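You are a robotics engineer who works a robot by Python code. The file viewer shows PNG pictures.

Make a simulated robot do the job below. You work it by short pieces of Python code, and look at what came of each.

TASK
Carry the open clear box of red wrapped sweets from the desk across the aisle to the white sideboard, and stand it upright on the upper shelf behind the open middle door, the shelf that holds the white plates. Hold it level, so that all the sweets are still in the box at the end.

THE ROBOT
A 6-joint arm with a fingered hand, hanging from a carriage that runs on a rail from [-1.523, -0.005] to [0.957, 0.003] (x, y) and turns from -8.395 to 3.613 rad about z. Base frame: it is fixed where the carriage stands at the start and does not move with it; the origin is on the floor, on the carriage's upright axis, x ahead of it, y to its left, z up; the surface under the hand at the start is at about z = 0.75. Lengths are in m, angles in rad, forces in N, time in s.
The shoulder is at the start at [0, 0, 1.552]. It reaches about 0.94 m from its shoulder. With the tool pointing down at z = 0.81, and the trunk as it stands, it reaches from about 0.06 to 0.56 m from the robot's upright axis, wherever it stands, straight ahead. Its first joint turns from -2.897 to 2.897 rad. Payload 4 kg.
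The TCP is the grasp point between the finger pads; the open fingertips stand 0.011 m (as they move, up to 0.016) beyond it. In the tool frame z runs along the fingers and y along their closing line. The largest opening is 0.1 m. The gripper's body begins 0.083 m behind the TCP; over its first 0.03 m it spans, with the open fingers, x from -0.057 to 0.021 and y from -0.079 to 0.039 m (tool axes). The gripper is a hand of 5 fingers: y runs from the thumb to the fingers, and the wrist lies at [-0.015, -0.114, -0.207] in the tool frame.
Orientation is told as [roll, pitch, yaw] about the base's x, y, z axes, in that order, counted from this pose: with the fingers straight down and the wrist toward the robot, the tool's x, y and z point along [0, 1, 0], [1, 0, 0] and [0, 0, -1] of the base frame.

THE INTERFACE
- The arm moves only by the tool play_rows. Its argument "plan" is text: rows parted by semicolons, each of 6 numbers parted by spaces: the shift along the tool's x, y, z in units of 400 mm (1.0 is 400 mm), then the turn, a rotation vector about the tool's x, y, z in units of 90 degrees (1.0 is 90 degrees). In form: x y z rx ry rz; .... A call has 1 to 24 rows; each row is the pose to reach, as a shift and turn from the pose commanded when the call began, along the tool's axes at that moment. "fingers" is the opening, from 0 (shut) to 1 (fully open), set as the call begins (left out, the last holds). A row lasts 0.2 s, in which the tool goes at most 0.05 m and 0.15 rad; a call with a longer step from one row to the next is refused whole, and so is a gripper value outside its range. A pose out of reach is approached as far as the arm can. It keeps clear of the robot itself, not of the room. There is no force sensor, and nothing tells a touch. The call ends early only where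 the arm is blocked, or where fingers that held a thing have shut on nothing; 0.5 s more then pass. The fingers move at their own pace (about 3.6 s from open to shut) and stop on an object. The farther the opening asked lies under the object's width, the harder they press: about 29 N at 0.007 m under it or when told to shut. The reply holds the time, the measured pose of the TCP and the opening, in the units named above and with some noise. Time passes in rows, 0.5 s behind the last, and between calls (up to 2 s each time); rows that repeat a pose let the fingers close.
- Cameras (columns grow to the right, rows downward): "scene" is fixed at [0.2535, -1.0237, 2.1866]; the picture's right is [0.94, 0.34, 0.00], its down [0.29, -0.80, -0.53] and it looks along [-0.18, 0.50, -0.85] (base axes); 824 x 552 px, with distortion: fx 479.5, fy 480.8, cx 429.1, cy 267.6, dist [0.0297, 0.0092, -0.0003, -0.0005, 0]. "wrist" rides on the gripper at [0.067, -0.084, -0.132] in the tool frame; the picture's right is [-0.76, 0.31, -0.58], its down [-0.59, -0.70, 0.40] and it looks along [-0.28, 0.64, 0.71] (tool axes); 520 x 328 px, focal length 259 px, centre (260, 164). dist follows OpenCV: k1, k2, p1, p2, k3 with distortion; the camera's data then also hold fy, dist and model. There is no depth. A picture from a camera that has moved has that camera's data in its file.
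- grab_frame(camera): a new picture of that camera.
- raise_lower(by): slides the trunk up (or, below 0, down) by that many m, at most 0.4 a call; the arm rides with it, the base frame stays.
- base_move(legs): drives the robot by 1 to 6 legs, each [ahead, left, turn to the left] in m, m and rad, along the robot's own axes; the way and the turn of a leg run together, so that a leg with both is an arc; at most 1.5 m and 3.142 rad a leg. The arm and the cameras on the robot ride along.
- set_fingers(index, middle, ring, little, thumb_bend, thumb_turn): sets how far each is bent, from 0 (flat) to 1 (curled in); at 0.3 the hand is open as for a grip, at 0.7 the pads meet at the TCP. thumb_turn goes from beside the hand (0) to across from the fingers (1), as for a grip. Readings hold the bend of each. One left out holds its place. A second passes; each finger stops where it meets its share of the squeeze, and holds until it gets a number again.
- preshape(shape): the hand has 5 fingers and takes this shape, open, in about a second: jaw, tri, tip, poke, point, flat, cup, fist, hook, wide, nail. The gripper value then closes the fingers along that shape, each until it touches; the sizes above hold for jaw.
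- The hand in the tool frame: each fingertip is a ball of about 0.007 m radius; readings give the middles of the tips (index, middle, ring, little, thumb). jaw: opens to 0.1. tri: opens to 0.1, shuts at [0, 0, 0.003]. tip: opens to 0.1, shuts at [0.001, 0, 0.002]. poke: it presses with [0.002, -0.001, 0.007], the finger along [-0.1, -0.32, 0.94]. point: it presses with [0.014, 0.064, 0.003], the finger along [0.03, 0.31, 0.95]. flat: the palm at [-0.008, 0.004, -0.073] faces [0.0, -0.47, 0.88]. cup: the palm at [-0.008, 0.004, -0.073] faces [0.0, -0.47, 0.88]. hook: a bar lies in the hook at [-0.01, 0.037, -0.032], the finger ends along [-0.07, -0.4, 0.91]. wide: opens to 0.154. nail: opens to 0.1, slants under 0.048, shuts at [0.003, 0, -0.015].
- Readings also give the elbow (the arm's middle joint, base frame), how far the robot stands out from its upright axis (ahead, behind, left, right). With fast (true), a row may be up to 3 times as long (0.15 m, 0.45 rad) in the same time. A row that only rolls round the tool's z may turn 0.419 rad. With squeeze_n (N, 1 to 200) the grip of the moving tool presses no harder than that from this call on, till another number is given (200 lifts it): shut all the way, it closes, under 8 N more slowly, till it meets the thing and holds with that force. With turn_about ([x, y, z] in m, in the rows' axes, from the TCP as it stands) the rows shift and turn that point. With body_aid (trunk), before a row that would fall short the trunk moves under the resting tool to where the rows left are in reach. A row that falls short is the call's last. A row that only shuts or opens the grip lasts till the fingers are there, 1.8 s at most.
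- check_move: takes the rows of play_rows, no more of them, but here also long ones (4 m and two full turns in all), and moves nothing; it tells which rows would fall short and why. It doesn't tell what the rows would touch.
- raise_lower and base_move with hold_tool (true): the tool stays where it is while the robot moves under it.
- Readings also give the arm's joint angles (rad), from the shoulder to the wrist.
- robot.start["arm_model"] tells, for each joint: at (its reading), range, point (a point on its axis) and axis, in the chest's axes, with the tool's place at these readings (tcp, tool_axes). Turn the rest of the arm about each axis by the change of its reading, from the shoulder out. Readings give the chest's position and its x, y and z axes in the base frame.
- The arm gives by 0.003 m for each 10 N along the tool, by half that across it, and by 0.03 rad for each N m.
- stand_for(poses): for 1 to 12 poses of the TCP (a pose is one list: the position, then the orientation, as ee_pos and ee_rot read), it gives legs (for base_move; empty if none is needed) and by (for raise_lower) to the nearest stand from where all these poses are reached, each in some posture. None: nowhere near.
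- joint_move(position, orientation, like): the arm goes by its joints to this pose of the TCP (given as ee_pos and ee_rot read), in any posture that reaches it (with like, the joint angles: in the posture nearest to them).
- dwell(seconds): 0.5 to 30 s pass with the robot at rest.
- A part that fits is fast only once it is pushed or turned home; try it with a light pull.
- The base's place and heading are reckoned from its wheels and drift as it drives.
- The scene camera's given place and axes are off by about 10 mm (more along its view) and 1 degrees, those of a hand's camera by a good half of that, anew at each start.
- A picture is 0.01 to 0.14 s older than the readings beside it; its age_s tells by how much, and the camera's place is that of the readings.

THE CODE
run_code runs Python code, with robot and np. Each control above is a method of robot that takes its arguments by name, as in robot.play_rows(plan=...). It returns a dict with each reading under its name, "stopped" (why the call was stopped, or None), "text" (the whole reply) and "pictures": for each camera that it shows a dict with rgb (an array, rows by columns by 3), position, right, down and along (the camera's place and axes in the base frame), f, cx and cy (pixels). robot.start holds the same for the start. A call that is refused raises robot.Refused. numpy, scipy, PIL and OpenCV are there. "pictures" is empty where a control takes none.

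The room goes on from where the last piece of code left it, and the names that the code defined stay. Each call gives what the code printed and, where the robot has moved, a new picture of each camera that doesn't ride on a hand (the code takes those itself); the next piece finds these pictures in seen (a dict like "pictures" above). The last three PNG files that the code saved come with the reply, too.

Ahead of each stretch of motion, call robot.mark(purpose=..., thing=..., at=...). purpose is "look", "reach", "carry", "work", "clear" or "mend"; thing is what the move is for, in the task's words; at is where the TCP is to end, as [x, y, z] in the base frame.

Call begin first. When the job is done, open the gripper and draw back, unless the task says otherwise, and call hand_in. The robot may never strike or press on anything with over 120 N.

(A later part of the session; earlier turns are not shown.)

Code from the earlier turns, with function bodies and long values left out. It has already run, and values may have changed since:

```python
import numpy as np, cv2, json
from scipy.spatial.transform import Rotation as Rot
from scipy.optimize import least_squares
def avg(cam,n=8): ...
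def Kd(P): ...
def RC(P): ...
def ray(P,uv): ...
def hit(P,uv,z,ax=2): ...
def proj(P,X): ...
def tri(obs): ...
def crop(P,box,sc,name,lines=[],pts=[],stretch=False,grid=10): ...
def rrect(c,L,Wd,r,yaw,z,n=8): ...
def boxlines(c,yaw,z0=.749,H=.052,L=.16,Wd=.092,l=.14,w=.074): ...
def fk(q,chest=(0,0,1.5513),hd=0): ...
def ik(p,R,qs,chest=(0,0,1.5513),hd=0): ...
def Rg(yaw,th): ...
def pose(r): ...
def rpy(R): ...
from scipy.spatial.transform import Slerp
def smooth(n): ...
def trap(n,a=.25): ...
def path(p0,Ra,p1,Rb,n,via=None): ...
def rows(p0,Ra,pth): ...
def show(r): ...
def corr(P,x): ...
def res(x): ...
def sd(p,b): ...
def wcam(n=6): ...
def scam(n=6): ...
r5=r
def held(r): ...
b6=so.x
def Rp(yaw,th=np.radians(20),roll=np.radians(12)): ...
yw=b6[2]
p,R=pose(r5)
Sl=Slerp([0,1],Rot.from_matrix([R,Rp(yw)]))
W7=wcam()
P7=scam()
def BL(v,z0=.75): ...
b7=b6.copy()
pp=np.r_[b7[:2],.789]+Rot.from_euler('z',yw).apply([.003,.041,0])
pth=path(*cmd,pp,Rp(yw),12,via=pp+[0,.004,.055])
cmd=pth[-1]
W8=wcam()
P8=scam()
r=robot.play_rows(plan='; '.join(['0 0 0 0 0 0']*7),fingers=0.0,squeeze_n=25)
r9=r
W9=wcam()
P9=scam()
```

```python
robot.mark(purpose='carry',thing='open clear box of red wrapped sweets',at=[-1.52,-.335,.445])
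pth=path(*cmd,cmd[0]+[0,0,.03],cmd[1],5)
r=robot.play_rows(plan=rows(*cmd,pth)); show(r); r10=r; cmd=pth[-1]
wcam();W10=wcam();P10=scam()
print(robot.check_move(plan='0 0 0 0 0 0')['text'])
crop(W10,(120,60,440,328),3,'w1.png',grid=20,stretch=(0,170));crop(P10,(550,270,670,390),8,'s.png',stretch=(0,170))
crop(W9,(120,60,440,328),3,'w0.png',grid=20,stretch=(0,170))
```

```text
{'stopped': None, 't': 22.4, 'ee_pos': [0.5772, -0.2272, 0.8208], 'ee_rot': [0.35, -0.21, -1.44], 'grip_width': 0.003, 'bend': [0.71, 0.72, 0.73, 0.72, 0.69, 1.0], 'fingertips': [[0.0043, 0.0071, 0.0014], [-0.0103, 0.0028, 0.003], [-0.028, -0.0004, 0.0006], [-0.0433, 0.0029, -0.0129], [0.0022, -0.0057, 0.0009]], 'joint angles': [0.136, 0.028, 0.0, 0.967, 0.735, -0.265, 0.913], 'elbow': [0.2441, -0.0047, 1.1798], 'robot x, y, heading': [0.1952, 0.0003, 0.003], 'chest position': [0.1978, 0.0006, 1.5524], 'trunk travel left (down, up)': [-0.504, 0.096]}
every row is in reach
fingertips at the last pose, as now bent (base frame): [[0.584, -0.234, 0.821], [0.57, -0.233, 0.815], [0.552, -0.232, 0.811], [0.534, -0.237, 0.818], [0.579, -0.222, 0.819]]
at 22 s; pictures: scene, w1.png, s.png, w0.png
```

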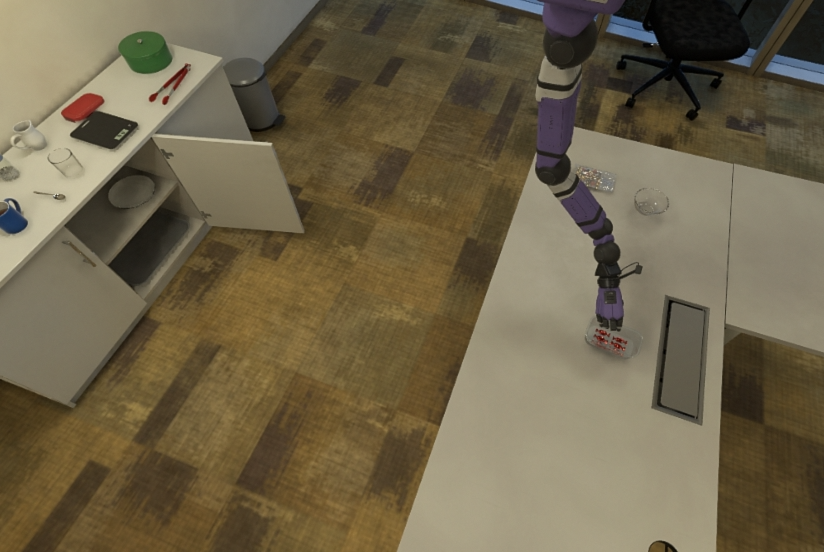

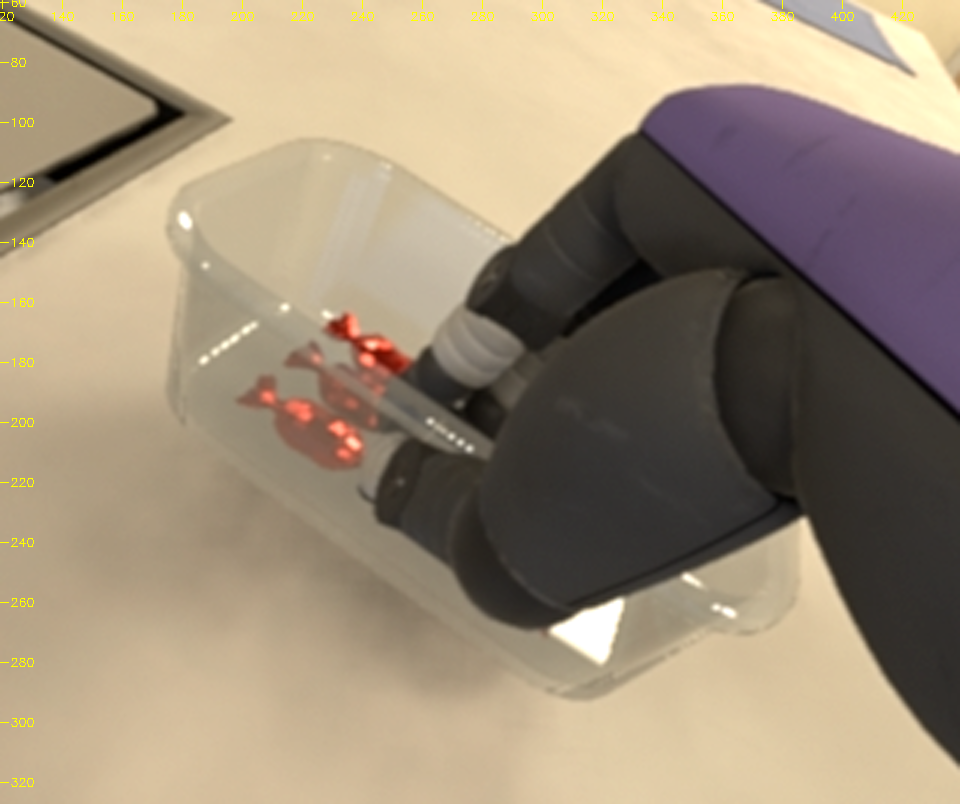

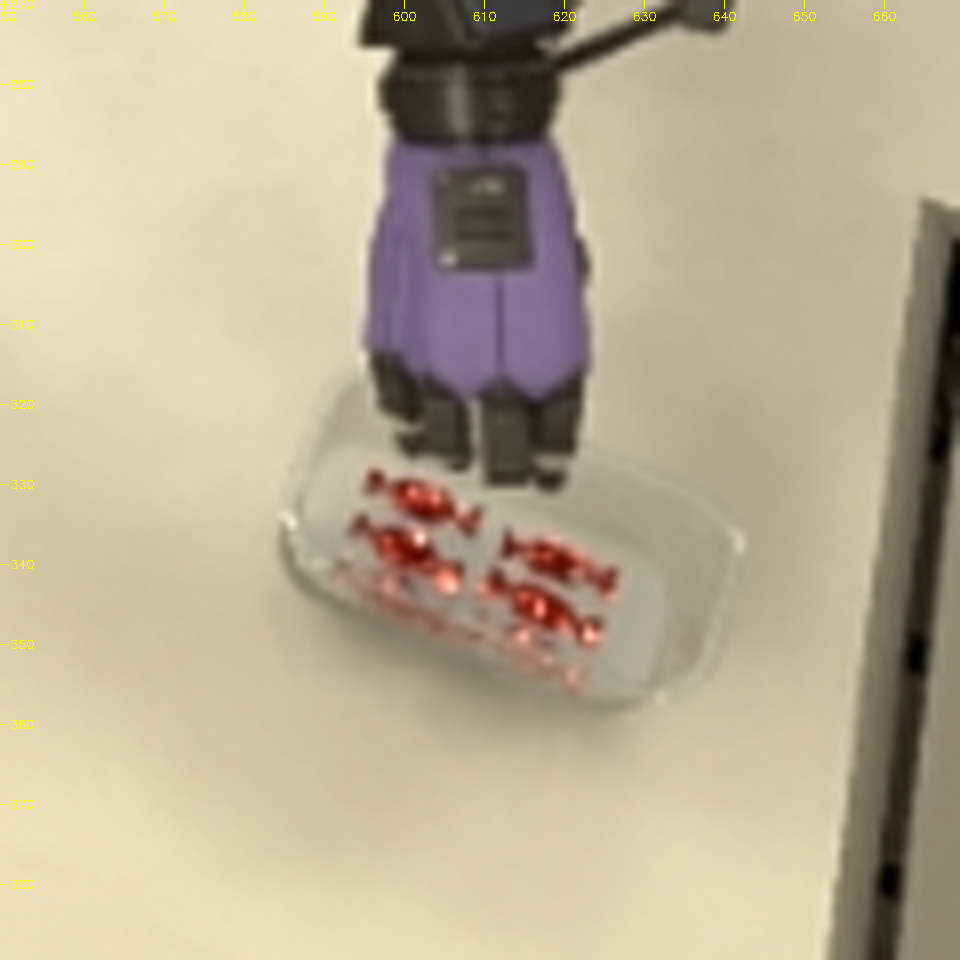

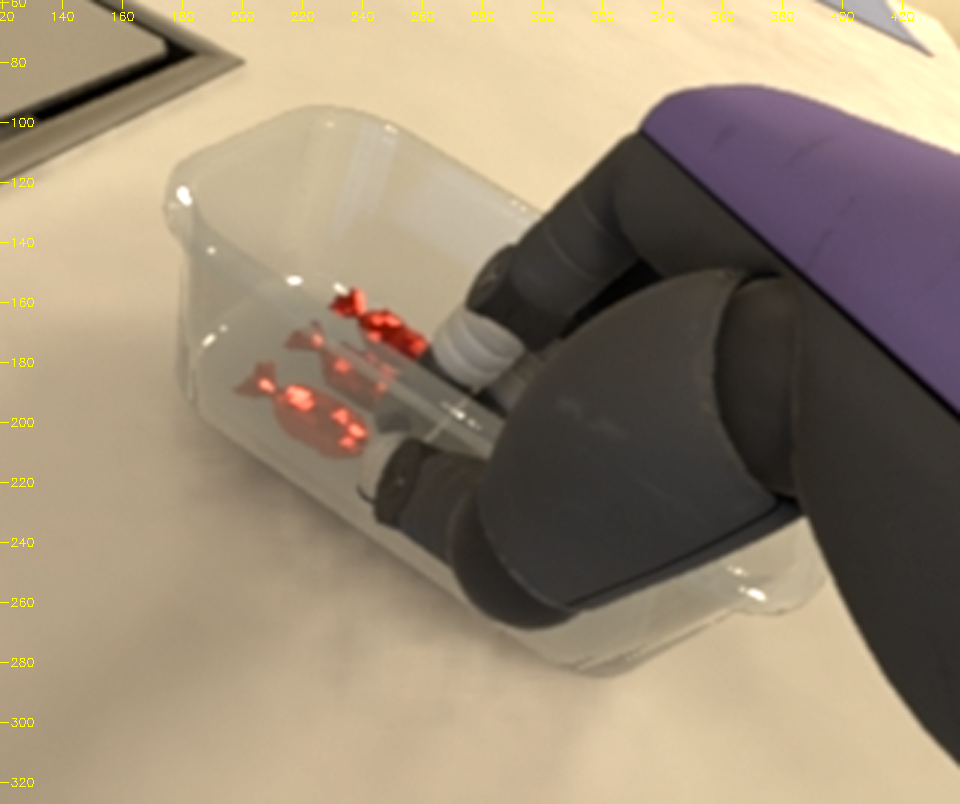

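```python
def model(m):
    Lr,Wr,rr,H,l,w,rb=m
    return [rrect(np.zeros(2),Lr,Wr,rr,0,H),rrect(np.zeros(2),Lr,Wr,rr,0,H-.004),rrect(np.zeros(2),l,w,rb,0,.003),rrect(np.zeros(2),l-.006,w-.006,rb-.003,0,0)]
def place(v,m): 
    Rm=Rot.from_euler('xyz',v[3:6]).as_matrix(); return [l@Rm.T+v[:3] for l in model(m)]
def sil(P,Ls,pts):
    uv=proj(P,np.vstack(Ls)); h=uv[cv2.convexHull(uv.astype(np.float32),returnPoints=False)[:,0]]
    e=np.roll(h,-1,0)-h; ok=np.linalg.norm(e,axis=1)>1e-6; h=h[ok];e=e[ok]; n=np.c_[e[:,1],-e[:,0]]/np.linalg.norm(e,axis=1)[:,None]
    if ((h.mean(0)-h[0])@n[0])>0:n=-n
    return np.array([np.max(np.sum((np.array(p)-h)*n,1)) for p in pts])
f3=lambda L,x0,y0,s:[(x/s+x0-.5,y/s+y0-.5) for x,y in L]
w9=f3([(325,104),(280,112),(220,140),(178,165),(164,207),(178,370),(198,415),(280,482),(350,535),(440,602),(560,670),(610,677),(680,642),(780,614),(820,588),(400,124),(470,168),(530,205)],120,60,3)
w10=f3([(315,138),(270,145),(220,168),(180,190),(166,230),(166,385),(185,425),(270,497),(350,557),(440,625),(535,692),(585,700),(660,665),(755,634),(797,595),(390,160),(450,200),(505,238)],120,60,3)
s9=f3([(335,395),(298,450),(268,565),(310,635),(400,675),(520,720),(595,735),(690,690),(726,580),(690,520),(600,478)],550,270,8)
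s10=f3([(345,372),(308,420),(280,540),(320,605),(410,645),(530,692),(615,712),(705,670),(744,555),(705,495),(610,452)],550,270,8)
m0=np.array([.165,.0933,.028,.056,.14,.073,.018])
def r9f(x):
    Ls=place(np.r_[x[0],x[1],.750,0,0,x[2]],x[3:]); return np.r_[sil(W9,Ls,w9),sil(P9,Ls,s9),(x[3:]-m0)/.003]
o=least_squares(r9f,np.r_[.575,-.267,-.03,m0],x_scale=.01); mm=o.x[3:]; print(o.x,o.fun.round(1)); v9=np.r_[o.x[:2],.75,0,0,o.x[2]]
def fitbox(obs,v0):
    o=least_squares(lambda v:np.concatenate([sil(P,place(v,mm),pts) for P,pts in obs]),v0,x_scale=.01); print(o.x[:3],np.degrees(o.x[3:]),'rms',np.sqrt(np.mean(o.fun**2))); return o.x
fitbox([(W9,w9),(P9,s9)],v9); fitbox([(W9,w9)],v9)
v10=fitbox([(W10,w10),(P10,s10)],v9+[0,0,.025,0,0,0]); fitbox([(W10,w10)],v10)
crop(W10,(120,60,440,328),3,'w1.png',grid=20,stretch=(0,170),lines=place(v10,mm))
```

```text
[ 0.5737 -0.2643 -0.1037  0.1637  0.0909  0.0289  0.0608  0.1389  0.0762  0.0222] [ 0.7  0.1 -0.3 -0.3 -0.   0.7 -1.2 -0.   0.9  1.7 -1.3  1.3 -2.   0.2  0.6  0.6 -0.3 -0.5 -0.4 -0.4  0.3  0.3  0.4 -0.4 -0.2 -0.4 -0.2 -0.4 -0.3 -0.4 -0.8
  0.3  1.6 -0.4  1.1  1.4]
[ 0.5739 -0.2643  0.7498] [ 0.1732 -0.4166 -5.6133] rms 0.7379154164393015
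[ 0.5738 -0.2643  0.7499] [ 0.2108 -0.3706 -5.6479] rms 0.8995509464848842
[ 0.5748 -0.2607  0.7709] [ 4.7411 -1.1049 -6.1067] rms 0.9237585166749739
[ 0.5748 -0.2606  0.7711] [ 4.8037 -0.9797 -6.1827] rms 1.0916188559944782
at 22 s; pictures: w1.png
```

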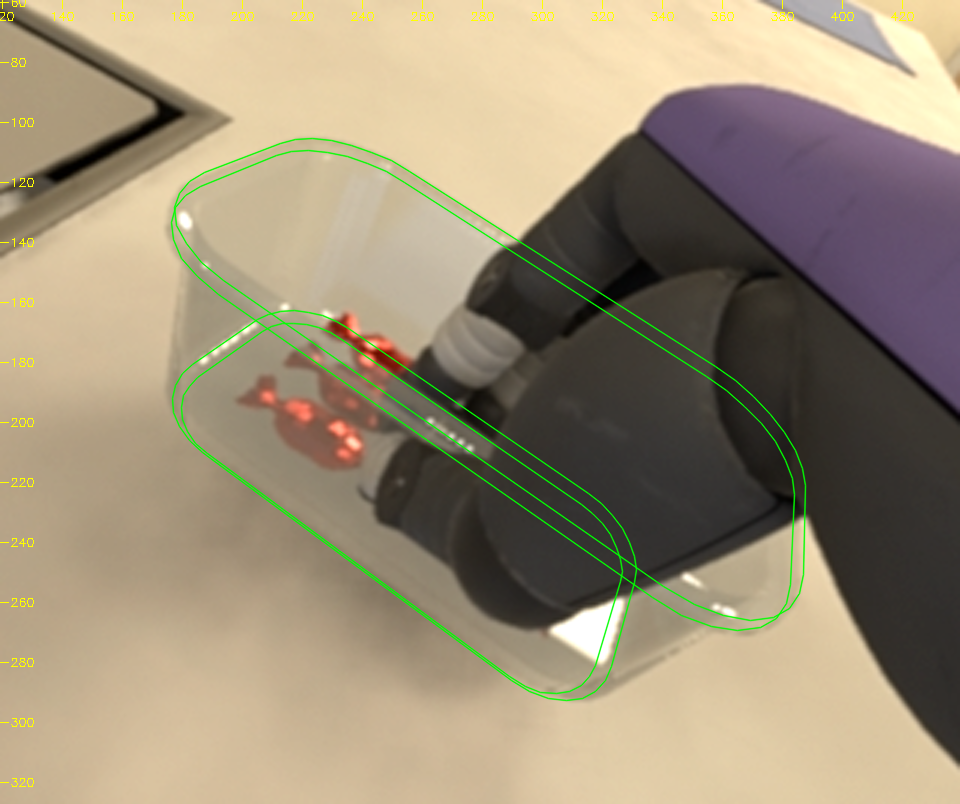

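```python
Rb=Rot.from_euler('xyz',v10[3:]).as_matrix(); Rl=Rot.from_euler('z',v10[5]).as_matrix()@Rb.T
Rlev=Rl@cmd[1]
turn=np.radians(-90)-v10[5]; Rt=Rot.from_euler('z',turn).as_matrix()
rel=Rt.T@np.array([-.185,-.335,0]); tgt=np.array([.198+rel[0],rel[1],.855]); print(turn,tgt)
for X in([-1.295,-.335,.48],[-1.53,-.335,.475],[-1.53,-.335,.445]):
    q,e=ik(np.array(X),Rt@Rlev,r10['joint angles'],(-1.11,0,1.177),turn); print(q,e,fk(q,(-1.11,0,1.177),turn)[2][3:].round(3).tolist())
pth=path(*cmd,tgt,Rlev,8)
r=robot.play_rows(plan=rows(*cmd,pth)); show(r); r11=r; cmd=pth[-1]
wcam();W11=wcam();P11=scam()
def carry(v,ra,rb):
    pa,Ra=pose(ra);pb,Rb=pose(rb); D=Rb@Ra.T
    return np.r_[D@(v[:3]-pa)+pb,Rot.from_matrix(D@Rot.from_euler('xyz',v[3:]).as_matrix()).as_euler('xyz')]
v11=carry(v10,r10,r11);print(v11)
crop(W11,(120,60,440,328),3,'w1.png',grid=20,stretch=(0,170),lines=place(v11,mm));crop(W11,(120,60,440,328),3,'w0.png',grid=20,stretch=(0,170));crop(P11,(530,260,650,380),8,'s.png',stretch=(0,170))
```

```text
-1.464215129420362 [ 0.5114 -0.2196  0.855 ]
[ 0.0318 -0.1811  0.      1.2659  0.8961 -0.3273  0.8168] 1.3396981115265656e-09 [[-1.112, 0.03, 0.805], [-1.097, -0.173, 0.655], [-1.155, -0.22, 0.633], [-1.204, -0.25, 0.593]]
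[ 0.9818  0.1269  0.      0.9578  0.128  -0.1135  0.4327] 9.296820626991058e-10 [[-1.175, -0.054, 0.814], [-1.331, -0.184, 0.664], [-1.39, -0.22, 0.628], [-1.439, -0.25, 0.588]]
[0.982  0.2128 0.     0.7217 0.1271 0.0354 0.4517] 8.024480231063719e-11 [[-1.198, -0.074, 0.822], [-1.335, -0.188, 0.644], [-1.39, -0.22, 0.598], [-1.439, -0.25, 0.558]]
{'stopped': None, 't': 24.4, 'ee_pos': [0.512, -0.2201, 0.8564], 'ee_rot': [0.309, -0.286, -1.434], 'grip_width': 0.0, 'bend': [0.71, 0.72, 0.72, 0.72, 0.69, 1.0], 'fingertips': [[0.0075, 0.0059, 0.0021], [-0.0103, 0.0028, 0.003], [-0.0268, 0.0011, 0.0], [-0.0433, 0.0029, -0.0129], [0.001, -0.0069, 0.0027]], 'joint angles': [0.038, -0.182, 0.0, 1.272, 0.895, -0.328, 0.81], 'elbow': [0.1671, 0.0006, 1.1807], 'robot x, y, heading': [0.1952, 0.0003, 0.003], 'chest position': [0.1979, 0.0006, 1.5524], 'trunk travel left (down, up)': [-0.504, 0.096]}
[ 0.508  -0.2575  0.8095 -0.0006  0.0011 -0.1099]
at 24 s; pictures: scene, w1.png, w0.png, s.png
```

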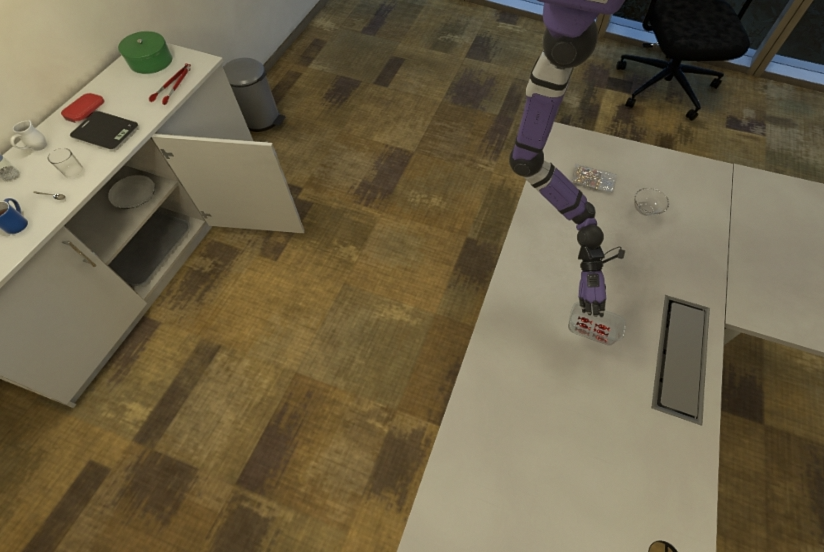

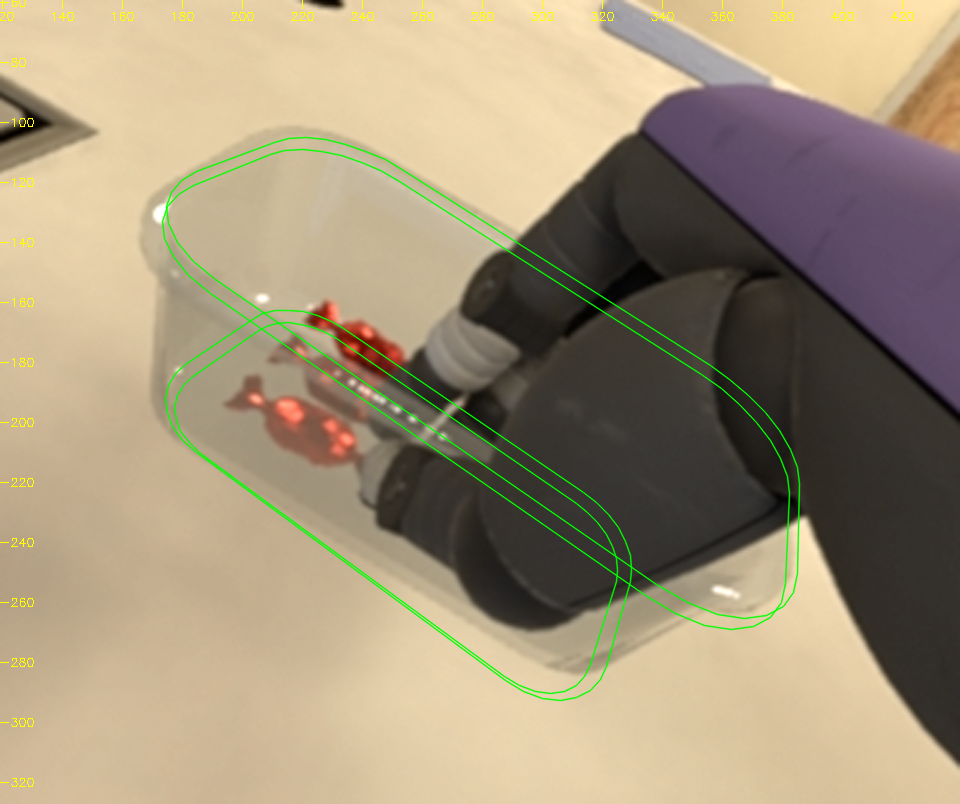

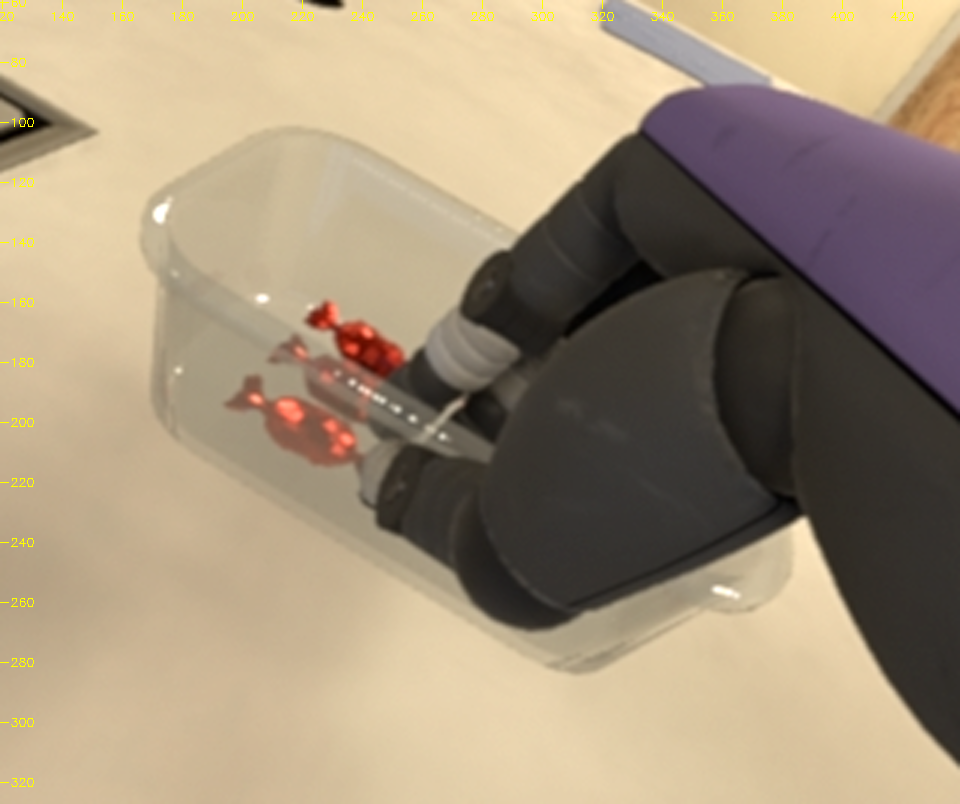

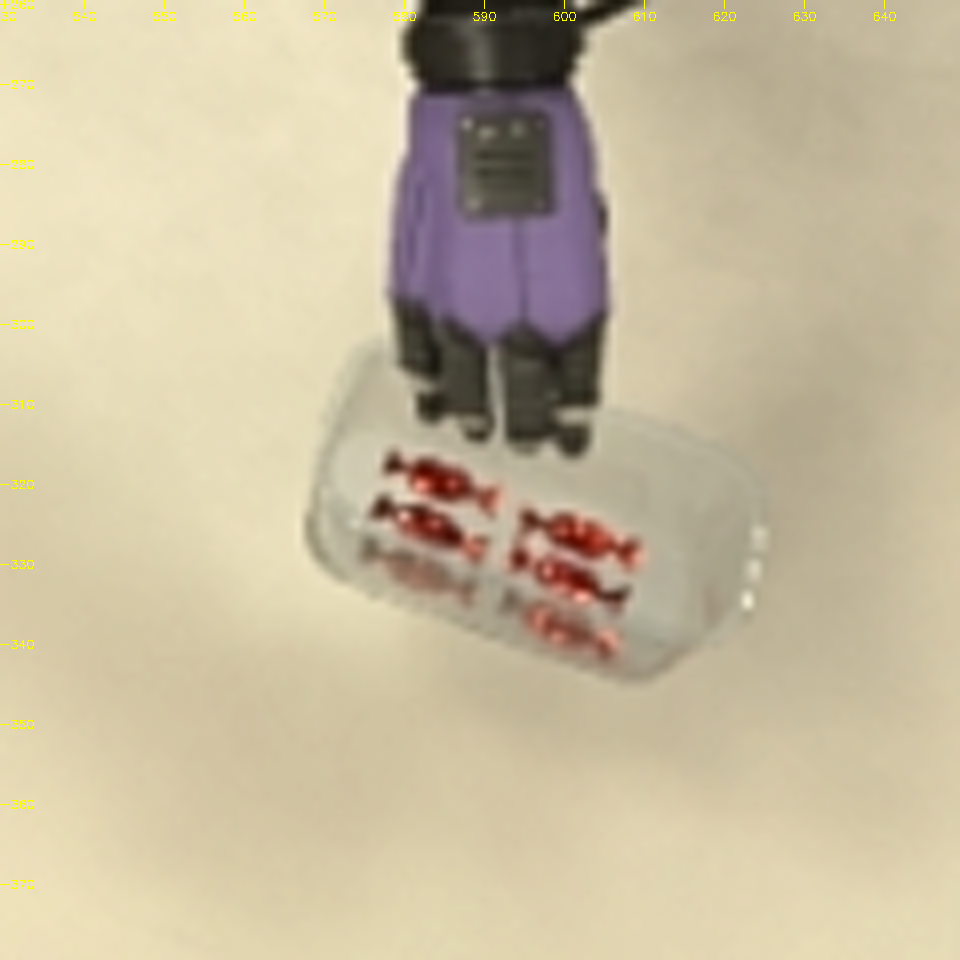

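```python
w11=f3([(300,126),(255,135),(200,168),(158,195),(139,238),(151,390),(172,438),(260,500),(350,555),(440,610),(530,662),(580,673),(660,637),(745,611),(788,575),(380,154),(440,190),(505,230)],120,60,3)
s11=f3([(365,338),(330,400),(305,535),(335,583),(420,622),(540,663),(630,685),(720,640),(770,510),(735,455),(640,415)],530,260,8)
v11=fitbox([(W11,w11),(P11,s11)],v11)
def tipsinbox(v,r):
    p,R=pose(r); return (np.array(r['fingertips'])@R.T+p-v[:3])@Rot.from_euler('xyz',v[3:]).as_matrix()
for v,r in((v9,r9),(v10,r10),(v11,r11)): print(tipsinbox(v,r))
crop(W9,(225,160,300,240),10,'a.png',stretch=(0,140));crop(W10,(225,160,300,240),10,'b.png',stretch=(0,140));crop(W11,(225,160,300,240),10,'c.png',stretch=(0,140))
```

```text
[ 0.5097 -0.261   0.8105] [-3.9172  0.6587 -0.2518] rms 0.8019405775368095
[[ 0.0067  0.0327  0.0401]
 [-0.0086  0.0298  0.0337]
 [-0.0245  0.0287  0.0307]
 [-0.0432  0.023   0.0377]
 [ 0.0008  0.0427  0.0384]]
[[ 0.0059  0.0321  0.0489]
 [-0.0077  0.0312  0.042 ]
 [-0.0253  0.029   0.0381]
 [-0.0432  0.0236  0.0469]
 [ 0.0008  0.0434  0.0452]]
[[ 0.01    0.0332  0.0503]
 [-0.0066  0.0325  0.0432]
 [-0.0231  0.0314  0.0404]
 [-0.0427  0.0284  0.0474]
 [ 0.0025  0.0442  0.0449]]
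at 24 s; pictures: a.png, b.png, c.png
```

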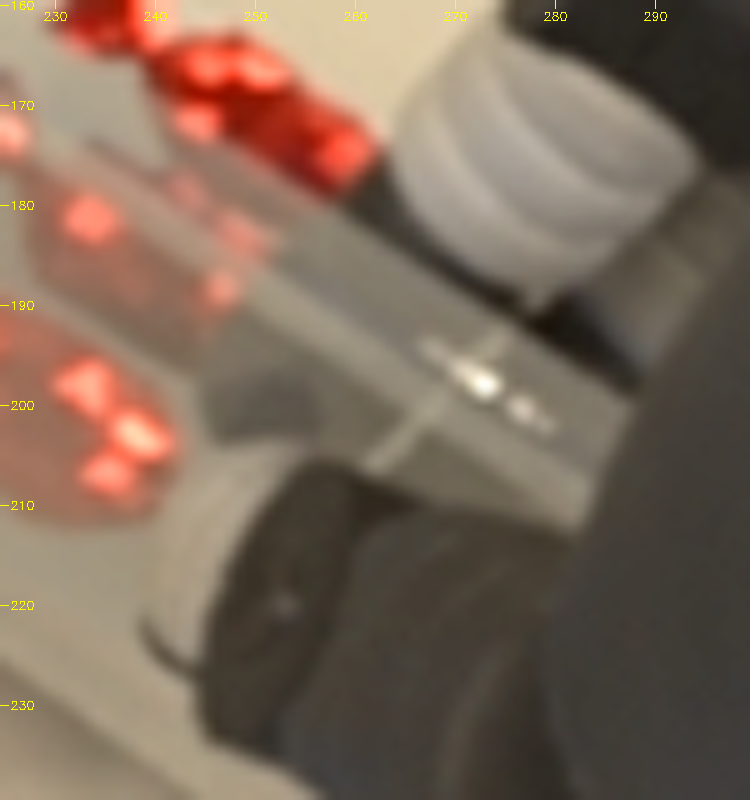

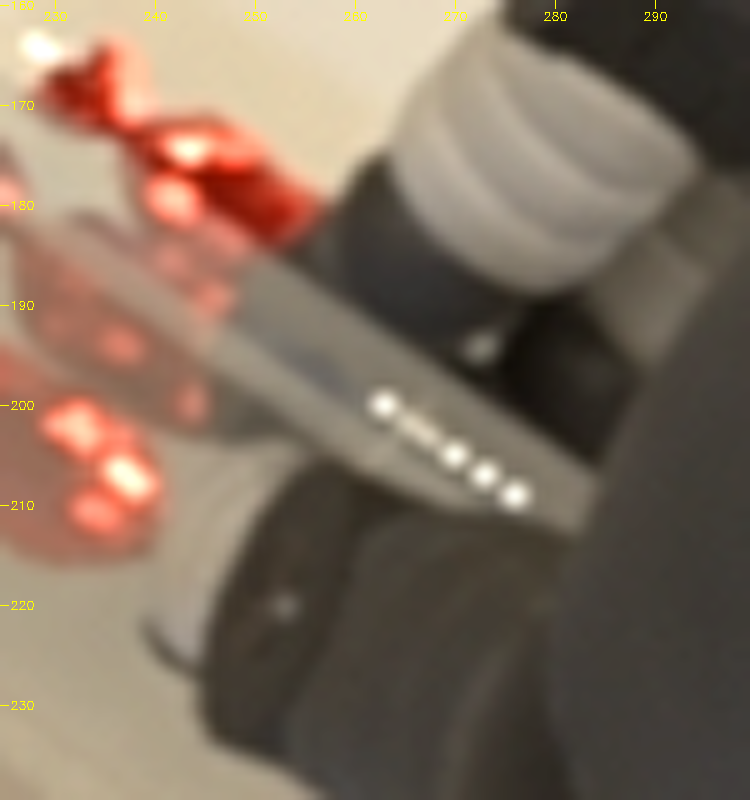

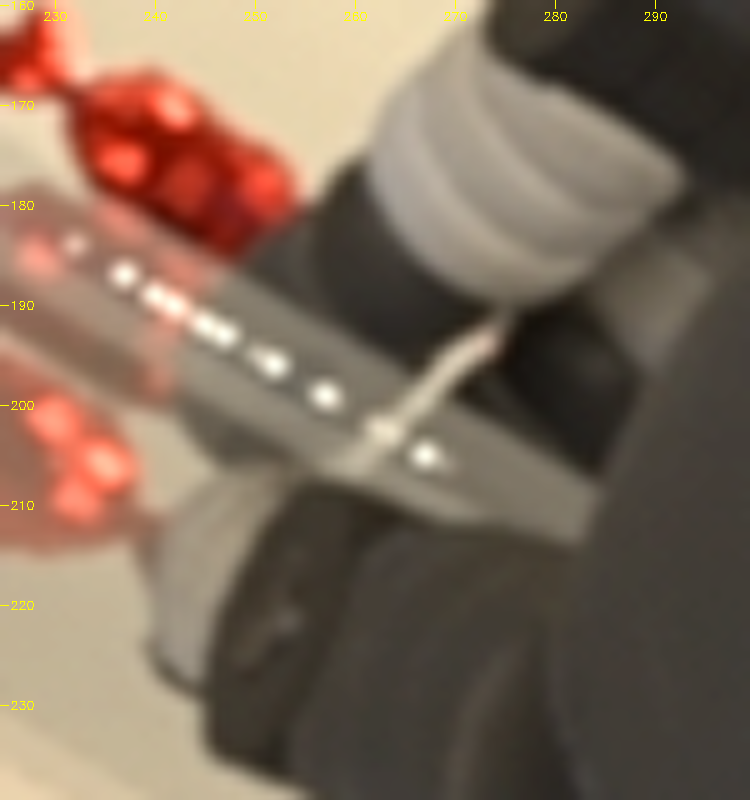

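```python
r=robot.base_move(legs=[[-.22,0,0]]); show(r); r12=r
wcam();W12=wcam();P12=scam()
v12=carry(v11,r11,r12)
crop(W12,(120,60,440,328),3,'w1.png',grid=20,stretch=(0,170),lines=place(v12,mm));crop(W12,(225,160,300,240),10,'c.png',stretch=(0,140))
```

```text
{'stopped': None, 't': 26.2, 'ee_pos': [0.2975, -0.221, 0.8561], 'ee_rot': [0.311, -0.287, -1.433], 'grip_width': 0.0, 'bend': [0.71, 0.71, 0.72, 0.72, 0.69, 1.0], 'fingertips': [[0.0061, 0.006, 0.0018], [-0.0103, 0.0028, 0.003], [-0.0268, 0.0011, 0.0], [-0.0433, 0.0029, -0.0129], [0.001, -0.0069, 0.0027]], 'joint angles': [0.038, -0.182, 0.0, 1.271, 0.894, -0.328, 0.81], 'elbow': [-0.0461, 0.0009, 1.1822], 'robot x, y, heading': [-0.0177, -0.0021, -0.0], 'chest position': [-0.0171, -0.0003, 1.5526], 'trunk travel left (down, up)': [-0.504, 0.096]}
at 26 s; pictures: scene, w1.png, c.png
```

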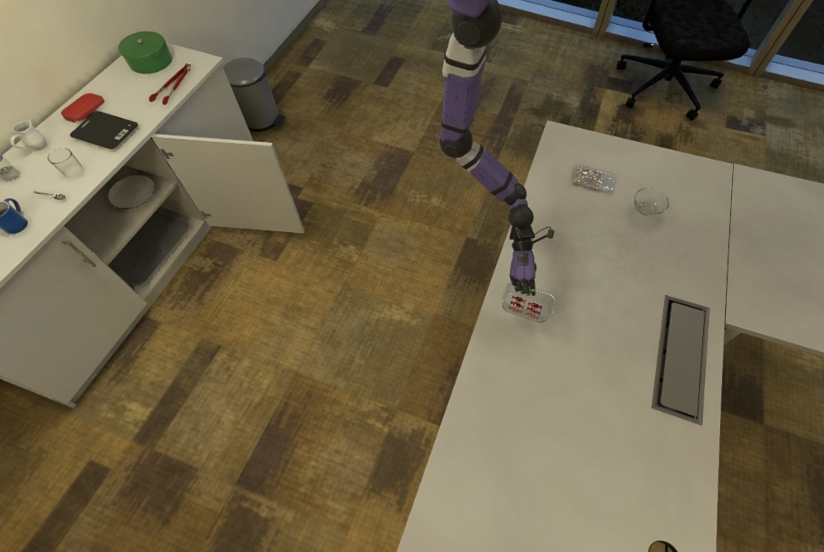

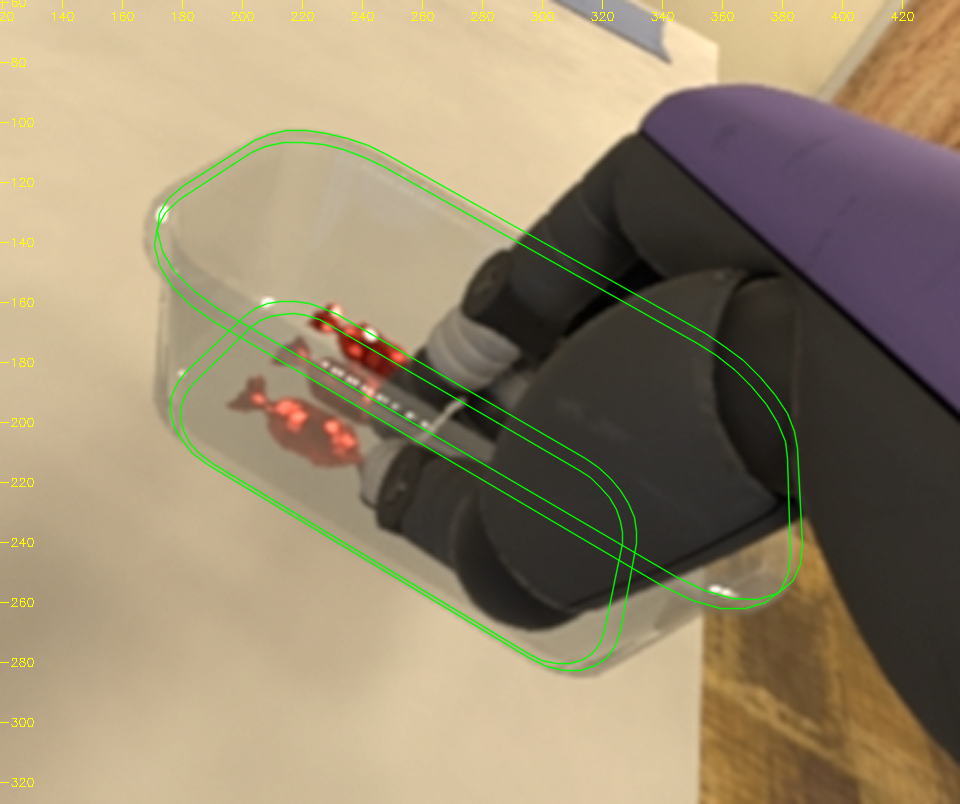

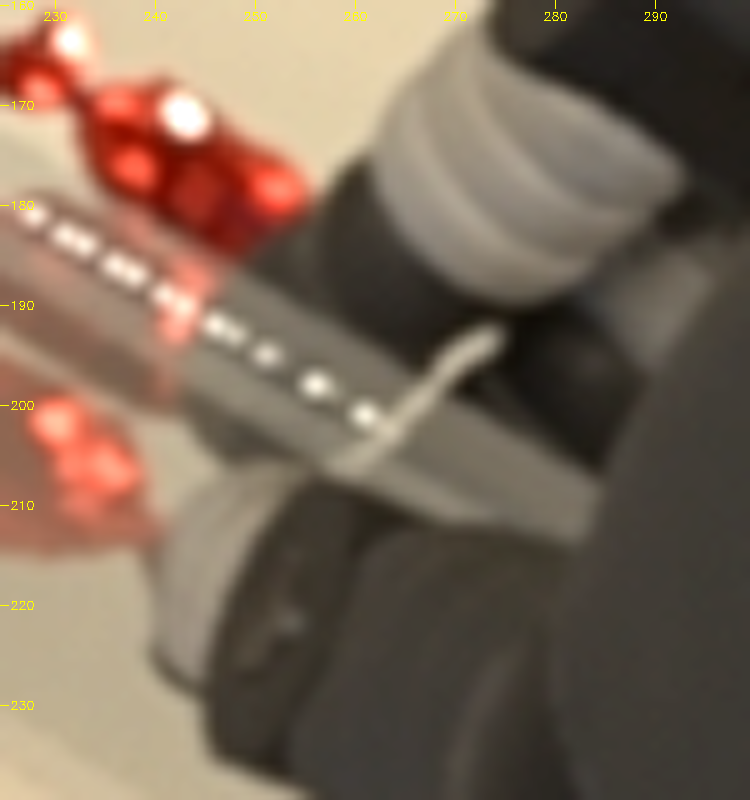

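```python
robot.mark(purpose='carry',thing='open clear box of red wrapped sweets',at=[-1.52,-.335,.45])
tn=-1.466; d=-1.083/(np.sin(tn/2)/(tn/2)); leg=[d*np.cos(-tn/2),d*np.sin(-tn/2),tn]; print(leg)
r=robot.base_move(legs=[[float(x) for x in leg]]); print(r['text']); r13=r
wcam();W13=wcam();P13=scam()
v13=carry(v11,r11,r13)
crop(W13,(0,0,520,328),2,'w1.png',grid=50,lines=place(v13,mm))
```

```text
[np.float64(-0.8817154121339026), np.float64(-0.793839), -1.466]
t: 32.3
ee_pos: [-1.2868, -0.3385, 0.8551]
ee_rot: [0.309, -0.287, -2.903]
grip_width: 0.0
shape: wide
bend: [0.71, 0.72, 0.72, 0.72, 0.69, 1.0]
fingertips: [[0.0061, 0.0045, 0.0014], [-0.012, 0.0028, 0.0034], [-0.0274, 0.0004, 0.0004], [-0.0433, 0.0029, -0.0129], [0.0002, -0.0077, 0.0018]]
joint angles: [0.038, -0.182, 0.0, 1.271, 0.894, -0.328, 0.81]
elbow: [-1.102, 0.0259, 1.1797]
trunk travel left (down, up): [-0.504, 0.096]
robot x, y, heading: [-1.0969, -0.0043, -1.464]
stands out: [0.33, 0.099, 0.094, 0.256]
chest position: [-1.1004, -0.0047, 1.5502]
chest axes: [[0.1035, -0.9946, 0.0], [0.9946, 0.1035, 0.0001], [-0.0001, -0.0001, 1.0]]
cut short: leg 1
at 32 s; pictures: scene, w1.png
```

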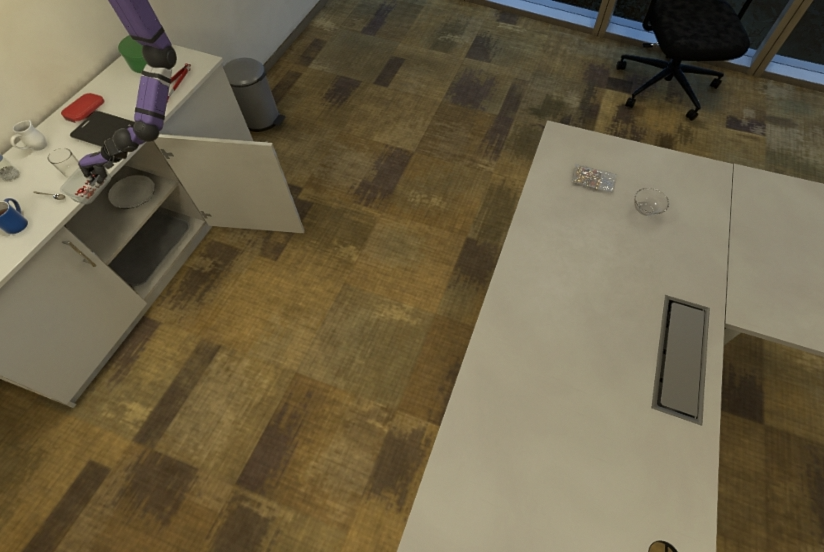

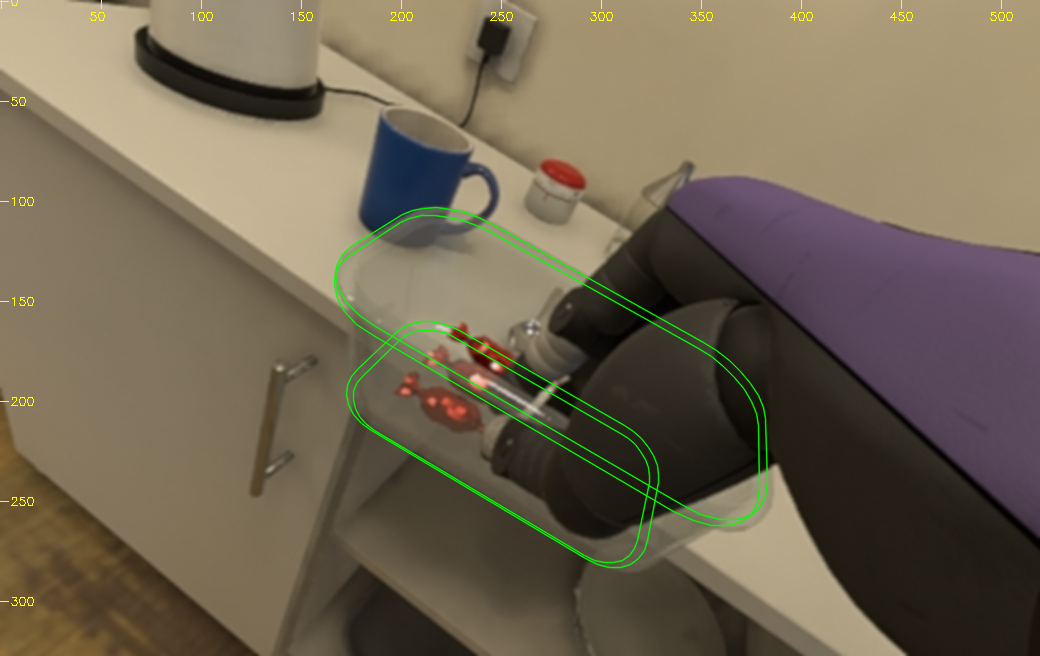

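```python
crop(W13,(100,140,280,328),6,'a.png',grid=10,stretch=(10,150));crop(P13,(30,100,190,290),6,'b.png',stretch=(0,200));crop(W13,(140,80,470,328),3,'c.png',grid=20,stretch=(10,160))
```

```text
at 32 s; pictures: a.png, b.png, c.png
```

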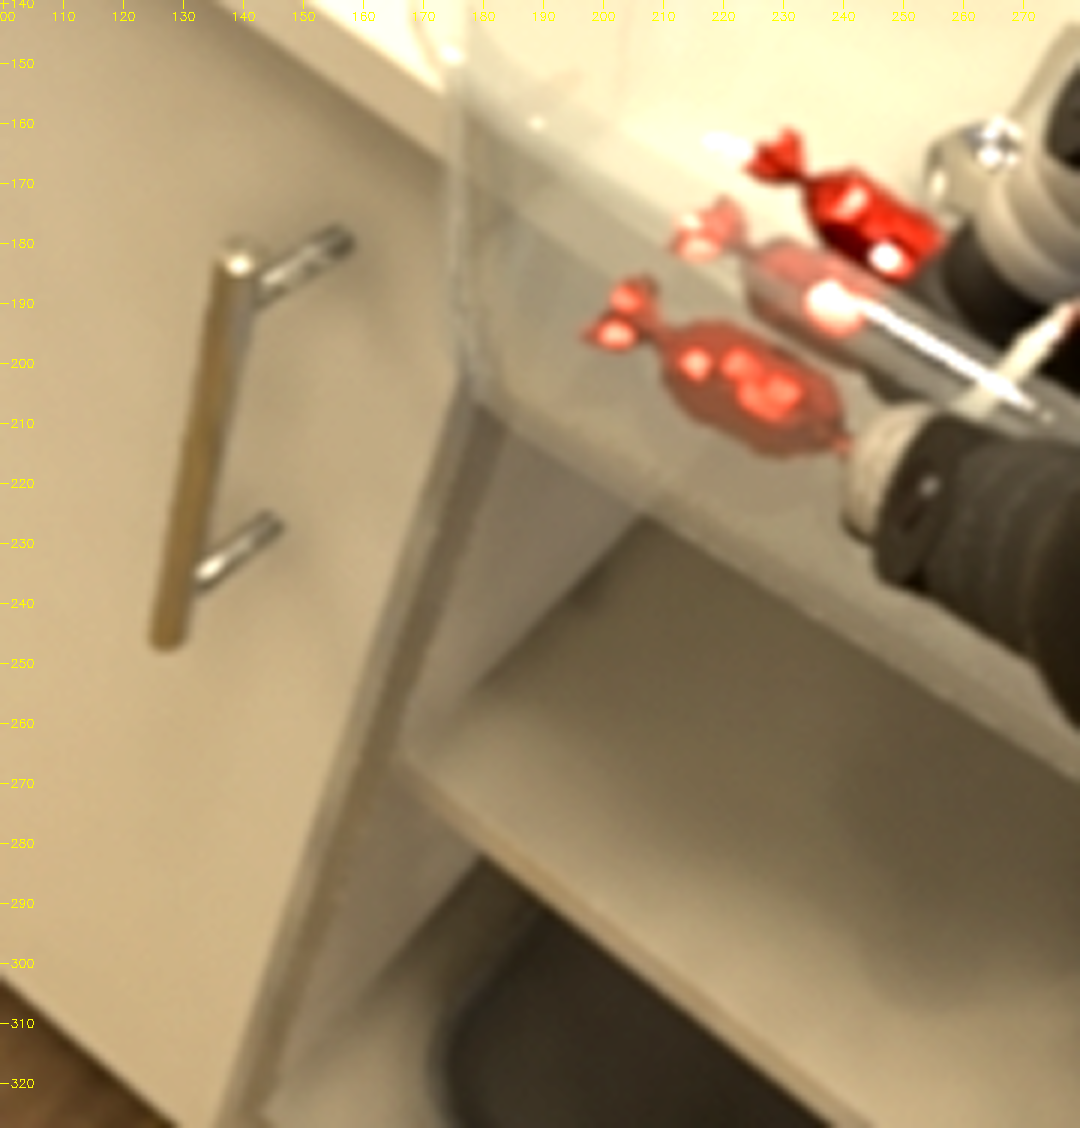

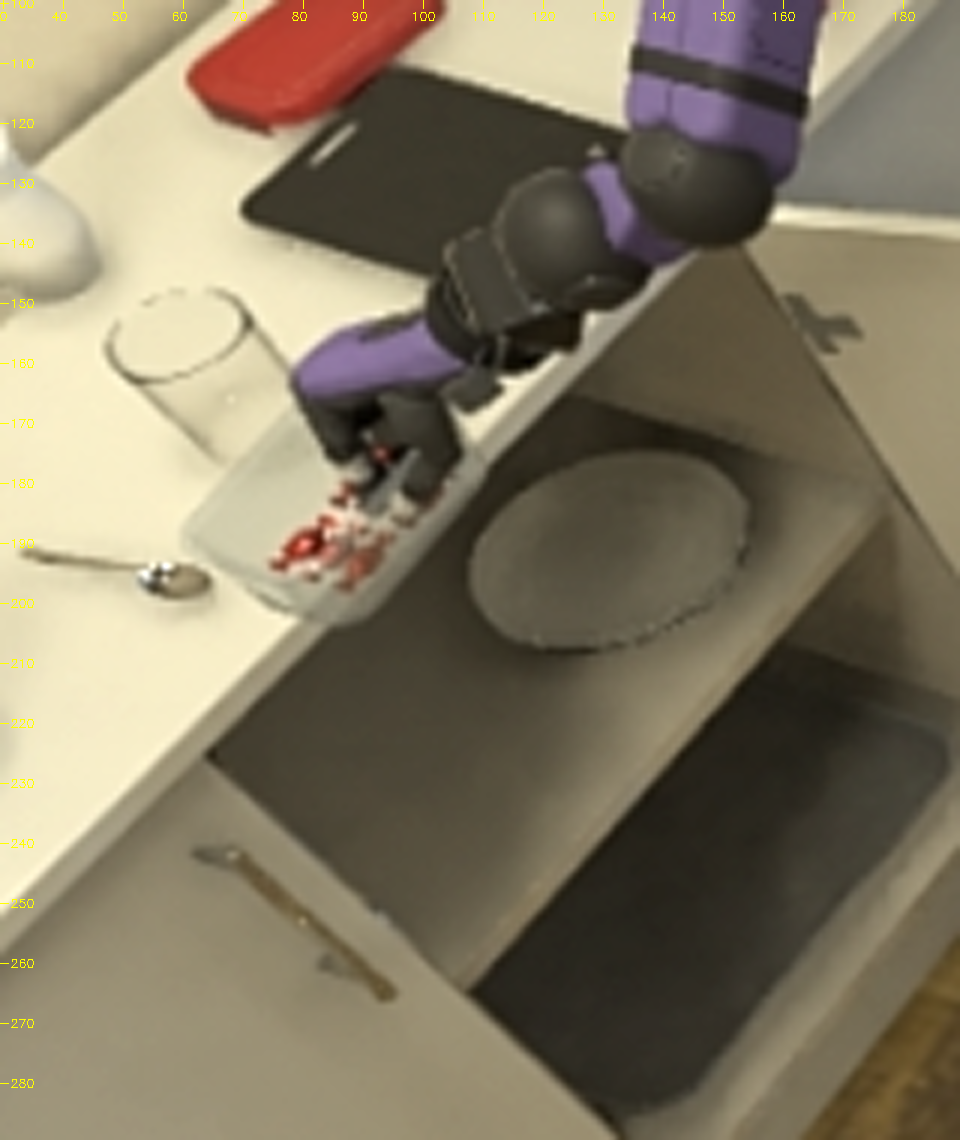

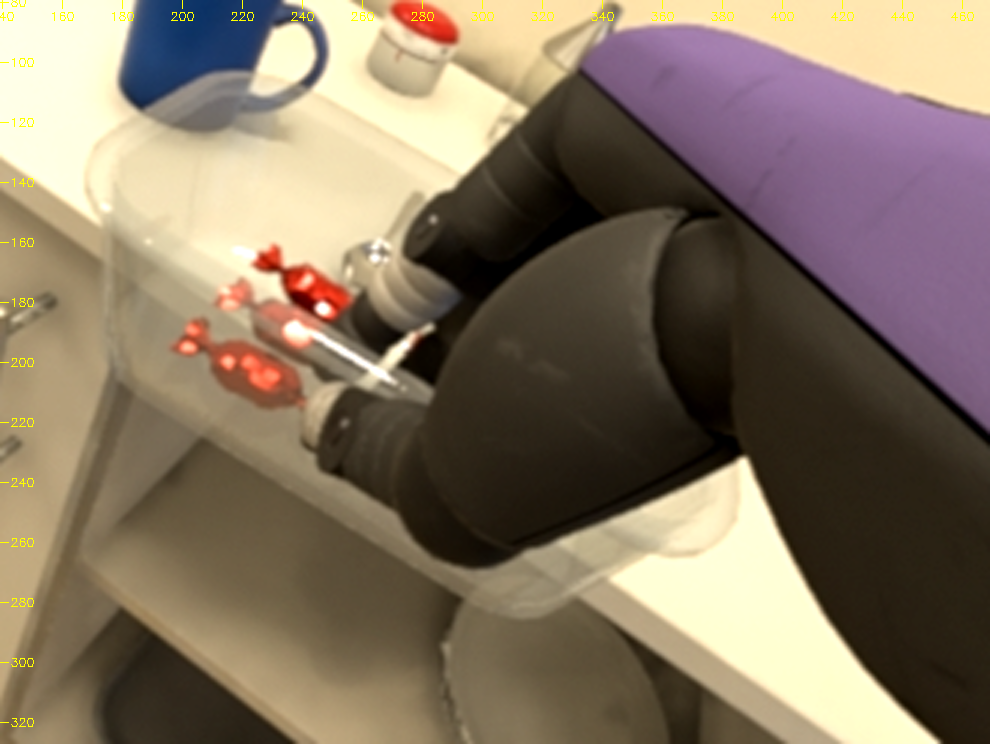

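```python
J=fk(np.array(r13['joint angles']),r13['chest position'],-1.467)[2]
print(proj(P13,J[4:6]),'seen (145.7,131) (123,138)',proj(P13,W13['position']))
for n,(a,c) in dict(htop=((68.5,242),(139,182.5)),hbot=((94,265),(127.3,246)),post1=((63,241.5),(156.5,179.5)),post2=((83.5,260.3),(145,226.5)),spoon=((58.5,196),(262,168))).items(): print(n,*tri([(P13,a),(W13,c)]))
def plane(P,a,c):
    n=np.cross(ray(P,a),ray(P,c)); n/=np.linalg.norm(n); return n,n@P['position']
def line(obs,ys=(-.45,-.33,-.2)):
    pl=[plane(*o) for o in obs]; A=np.array([p[0] for p in pl]); d=np.array([p[1] for p in pl])
    return [np.linalg.lstsq(A[:,[0,2]],d-A[:,1]*y,rcond=None)[0] for y in ys]
print('top',line([(P13,(30,251.3),(161,121)),(W13,(151,140),(420,327))]))
print('under',line([(P13,(63.5,225),(150.5,136.5)),(W13,(135,140),(400,327))]))
print('shelf low',line([(P13,(107.5,264.5),(177.5,185)),(W13,(180,282),(238.5,327))]))
print('shelf top',line([(P13,(105,263),(176.5,181)),(W13,(166,264.5),(246,327))]))
```

```text
[[144.8369 129.3451]
 [124.6314 139.2036]] seen (145.7,131) (123,138) [[106.2169 166.6159]]
htop [-1.3889 -0.5151  0.6671] [array([-0.9, -0.3]), array([-0.8,  1.6])]
hbot [-1.3904 -0.5151  0.5016] [array([-0.1,  0. ]), array([-0. ,  0.2])]
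post1 [-1.4275 -0.5144  0.6496] [array([-0.7, -0.3]), array([-0.7,  1.2])]
post2 [-1.4304 -0.5165  0.5175] [array([-0.5, -0.1]), array([-0.3,  0.9])]
spoon [-1.4946 -0.381   0.7387] [array([-0.4, -0.3]), array([-0.7,  0.7])]
top [array([-1.478 ,  0.6698]), array([-1.4845,  0.6634]), array([-1.4915,  0.6565])]
under [array([-1.4533,  0.6717]), array([-1.4497,  0.6749]), array([-1.4458,  0.6784])]
shelf low [array([-1.4612,  0.3756]), array([-1.4633,  0.3727]), array([-1.4656,  0.3695])]
shelf top [array([-1.4695,  0.3828]), array([-1.4676,  0.3854]), array([-1.4655,  0.3881])]
at 32 s; pictures: none, as the robot has not moved
```

```python
print([hit(W13,uv,.728) for uv in[(151,140),(420,327)]], np.vstack(place(v13,mm)).min(0))
r=robot.raise_lower(by=-0.375); show(r); r14=r
wcam();W14=wcam();P14=scam()
v14=carry(v11,r11,r14)
crop(W14,(0,0,520,328),2,'w1.png',grid=50,stretch=(0,180));crop(W14,(120,60,440,328),3,'w0.png',grid=20,stretch=(0,170));crop(P14,(60,140,220,320),6,'b.png',stretch=(0,170))
```

```text
[array([-1.417 , -0.5303,  0.728 ]), array([-1.4161, -0.106 ,  0.728 ])] [-1.3741 -0.4238  0.8063]
{'stopped': None, 't': 37.4, 'ee_pos': [-1.2895, -0.3384, 0.4812], 'ee_rot': [0.309, -0.287, -2.903], 'grip_width': 0.0, 'bend': [0.71, 0.72, 0.72, 0.72, 0.7, 1.0], 'fingertips': [[0.0053, 0.0044, 0.0015], [-0.0139, 0.0027, 0.0028], [-0.0265, 0.0014, 0.0], [-0.0433, 0.0029, -0.0129], [-0.0007, -0.0083, 0.0024]], 'joint angles': [0.037, -0.182, 0.0, 1.272, 0.895, -0.328, 0.81], 'elbow': [-1.103, 0.0264, 0.8056], 'robot x, y, heading': [-1.0971, -0.0042, -1.464], 'chest position': [-1.1002, -0.0042, 1.1777], 'trunk travel left (down, up)': [-0.129, 0.471]}
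at 37 s; pictures: scene, w1.png, w0.png, b.png
```

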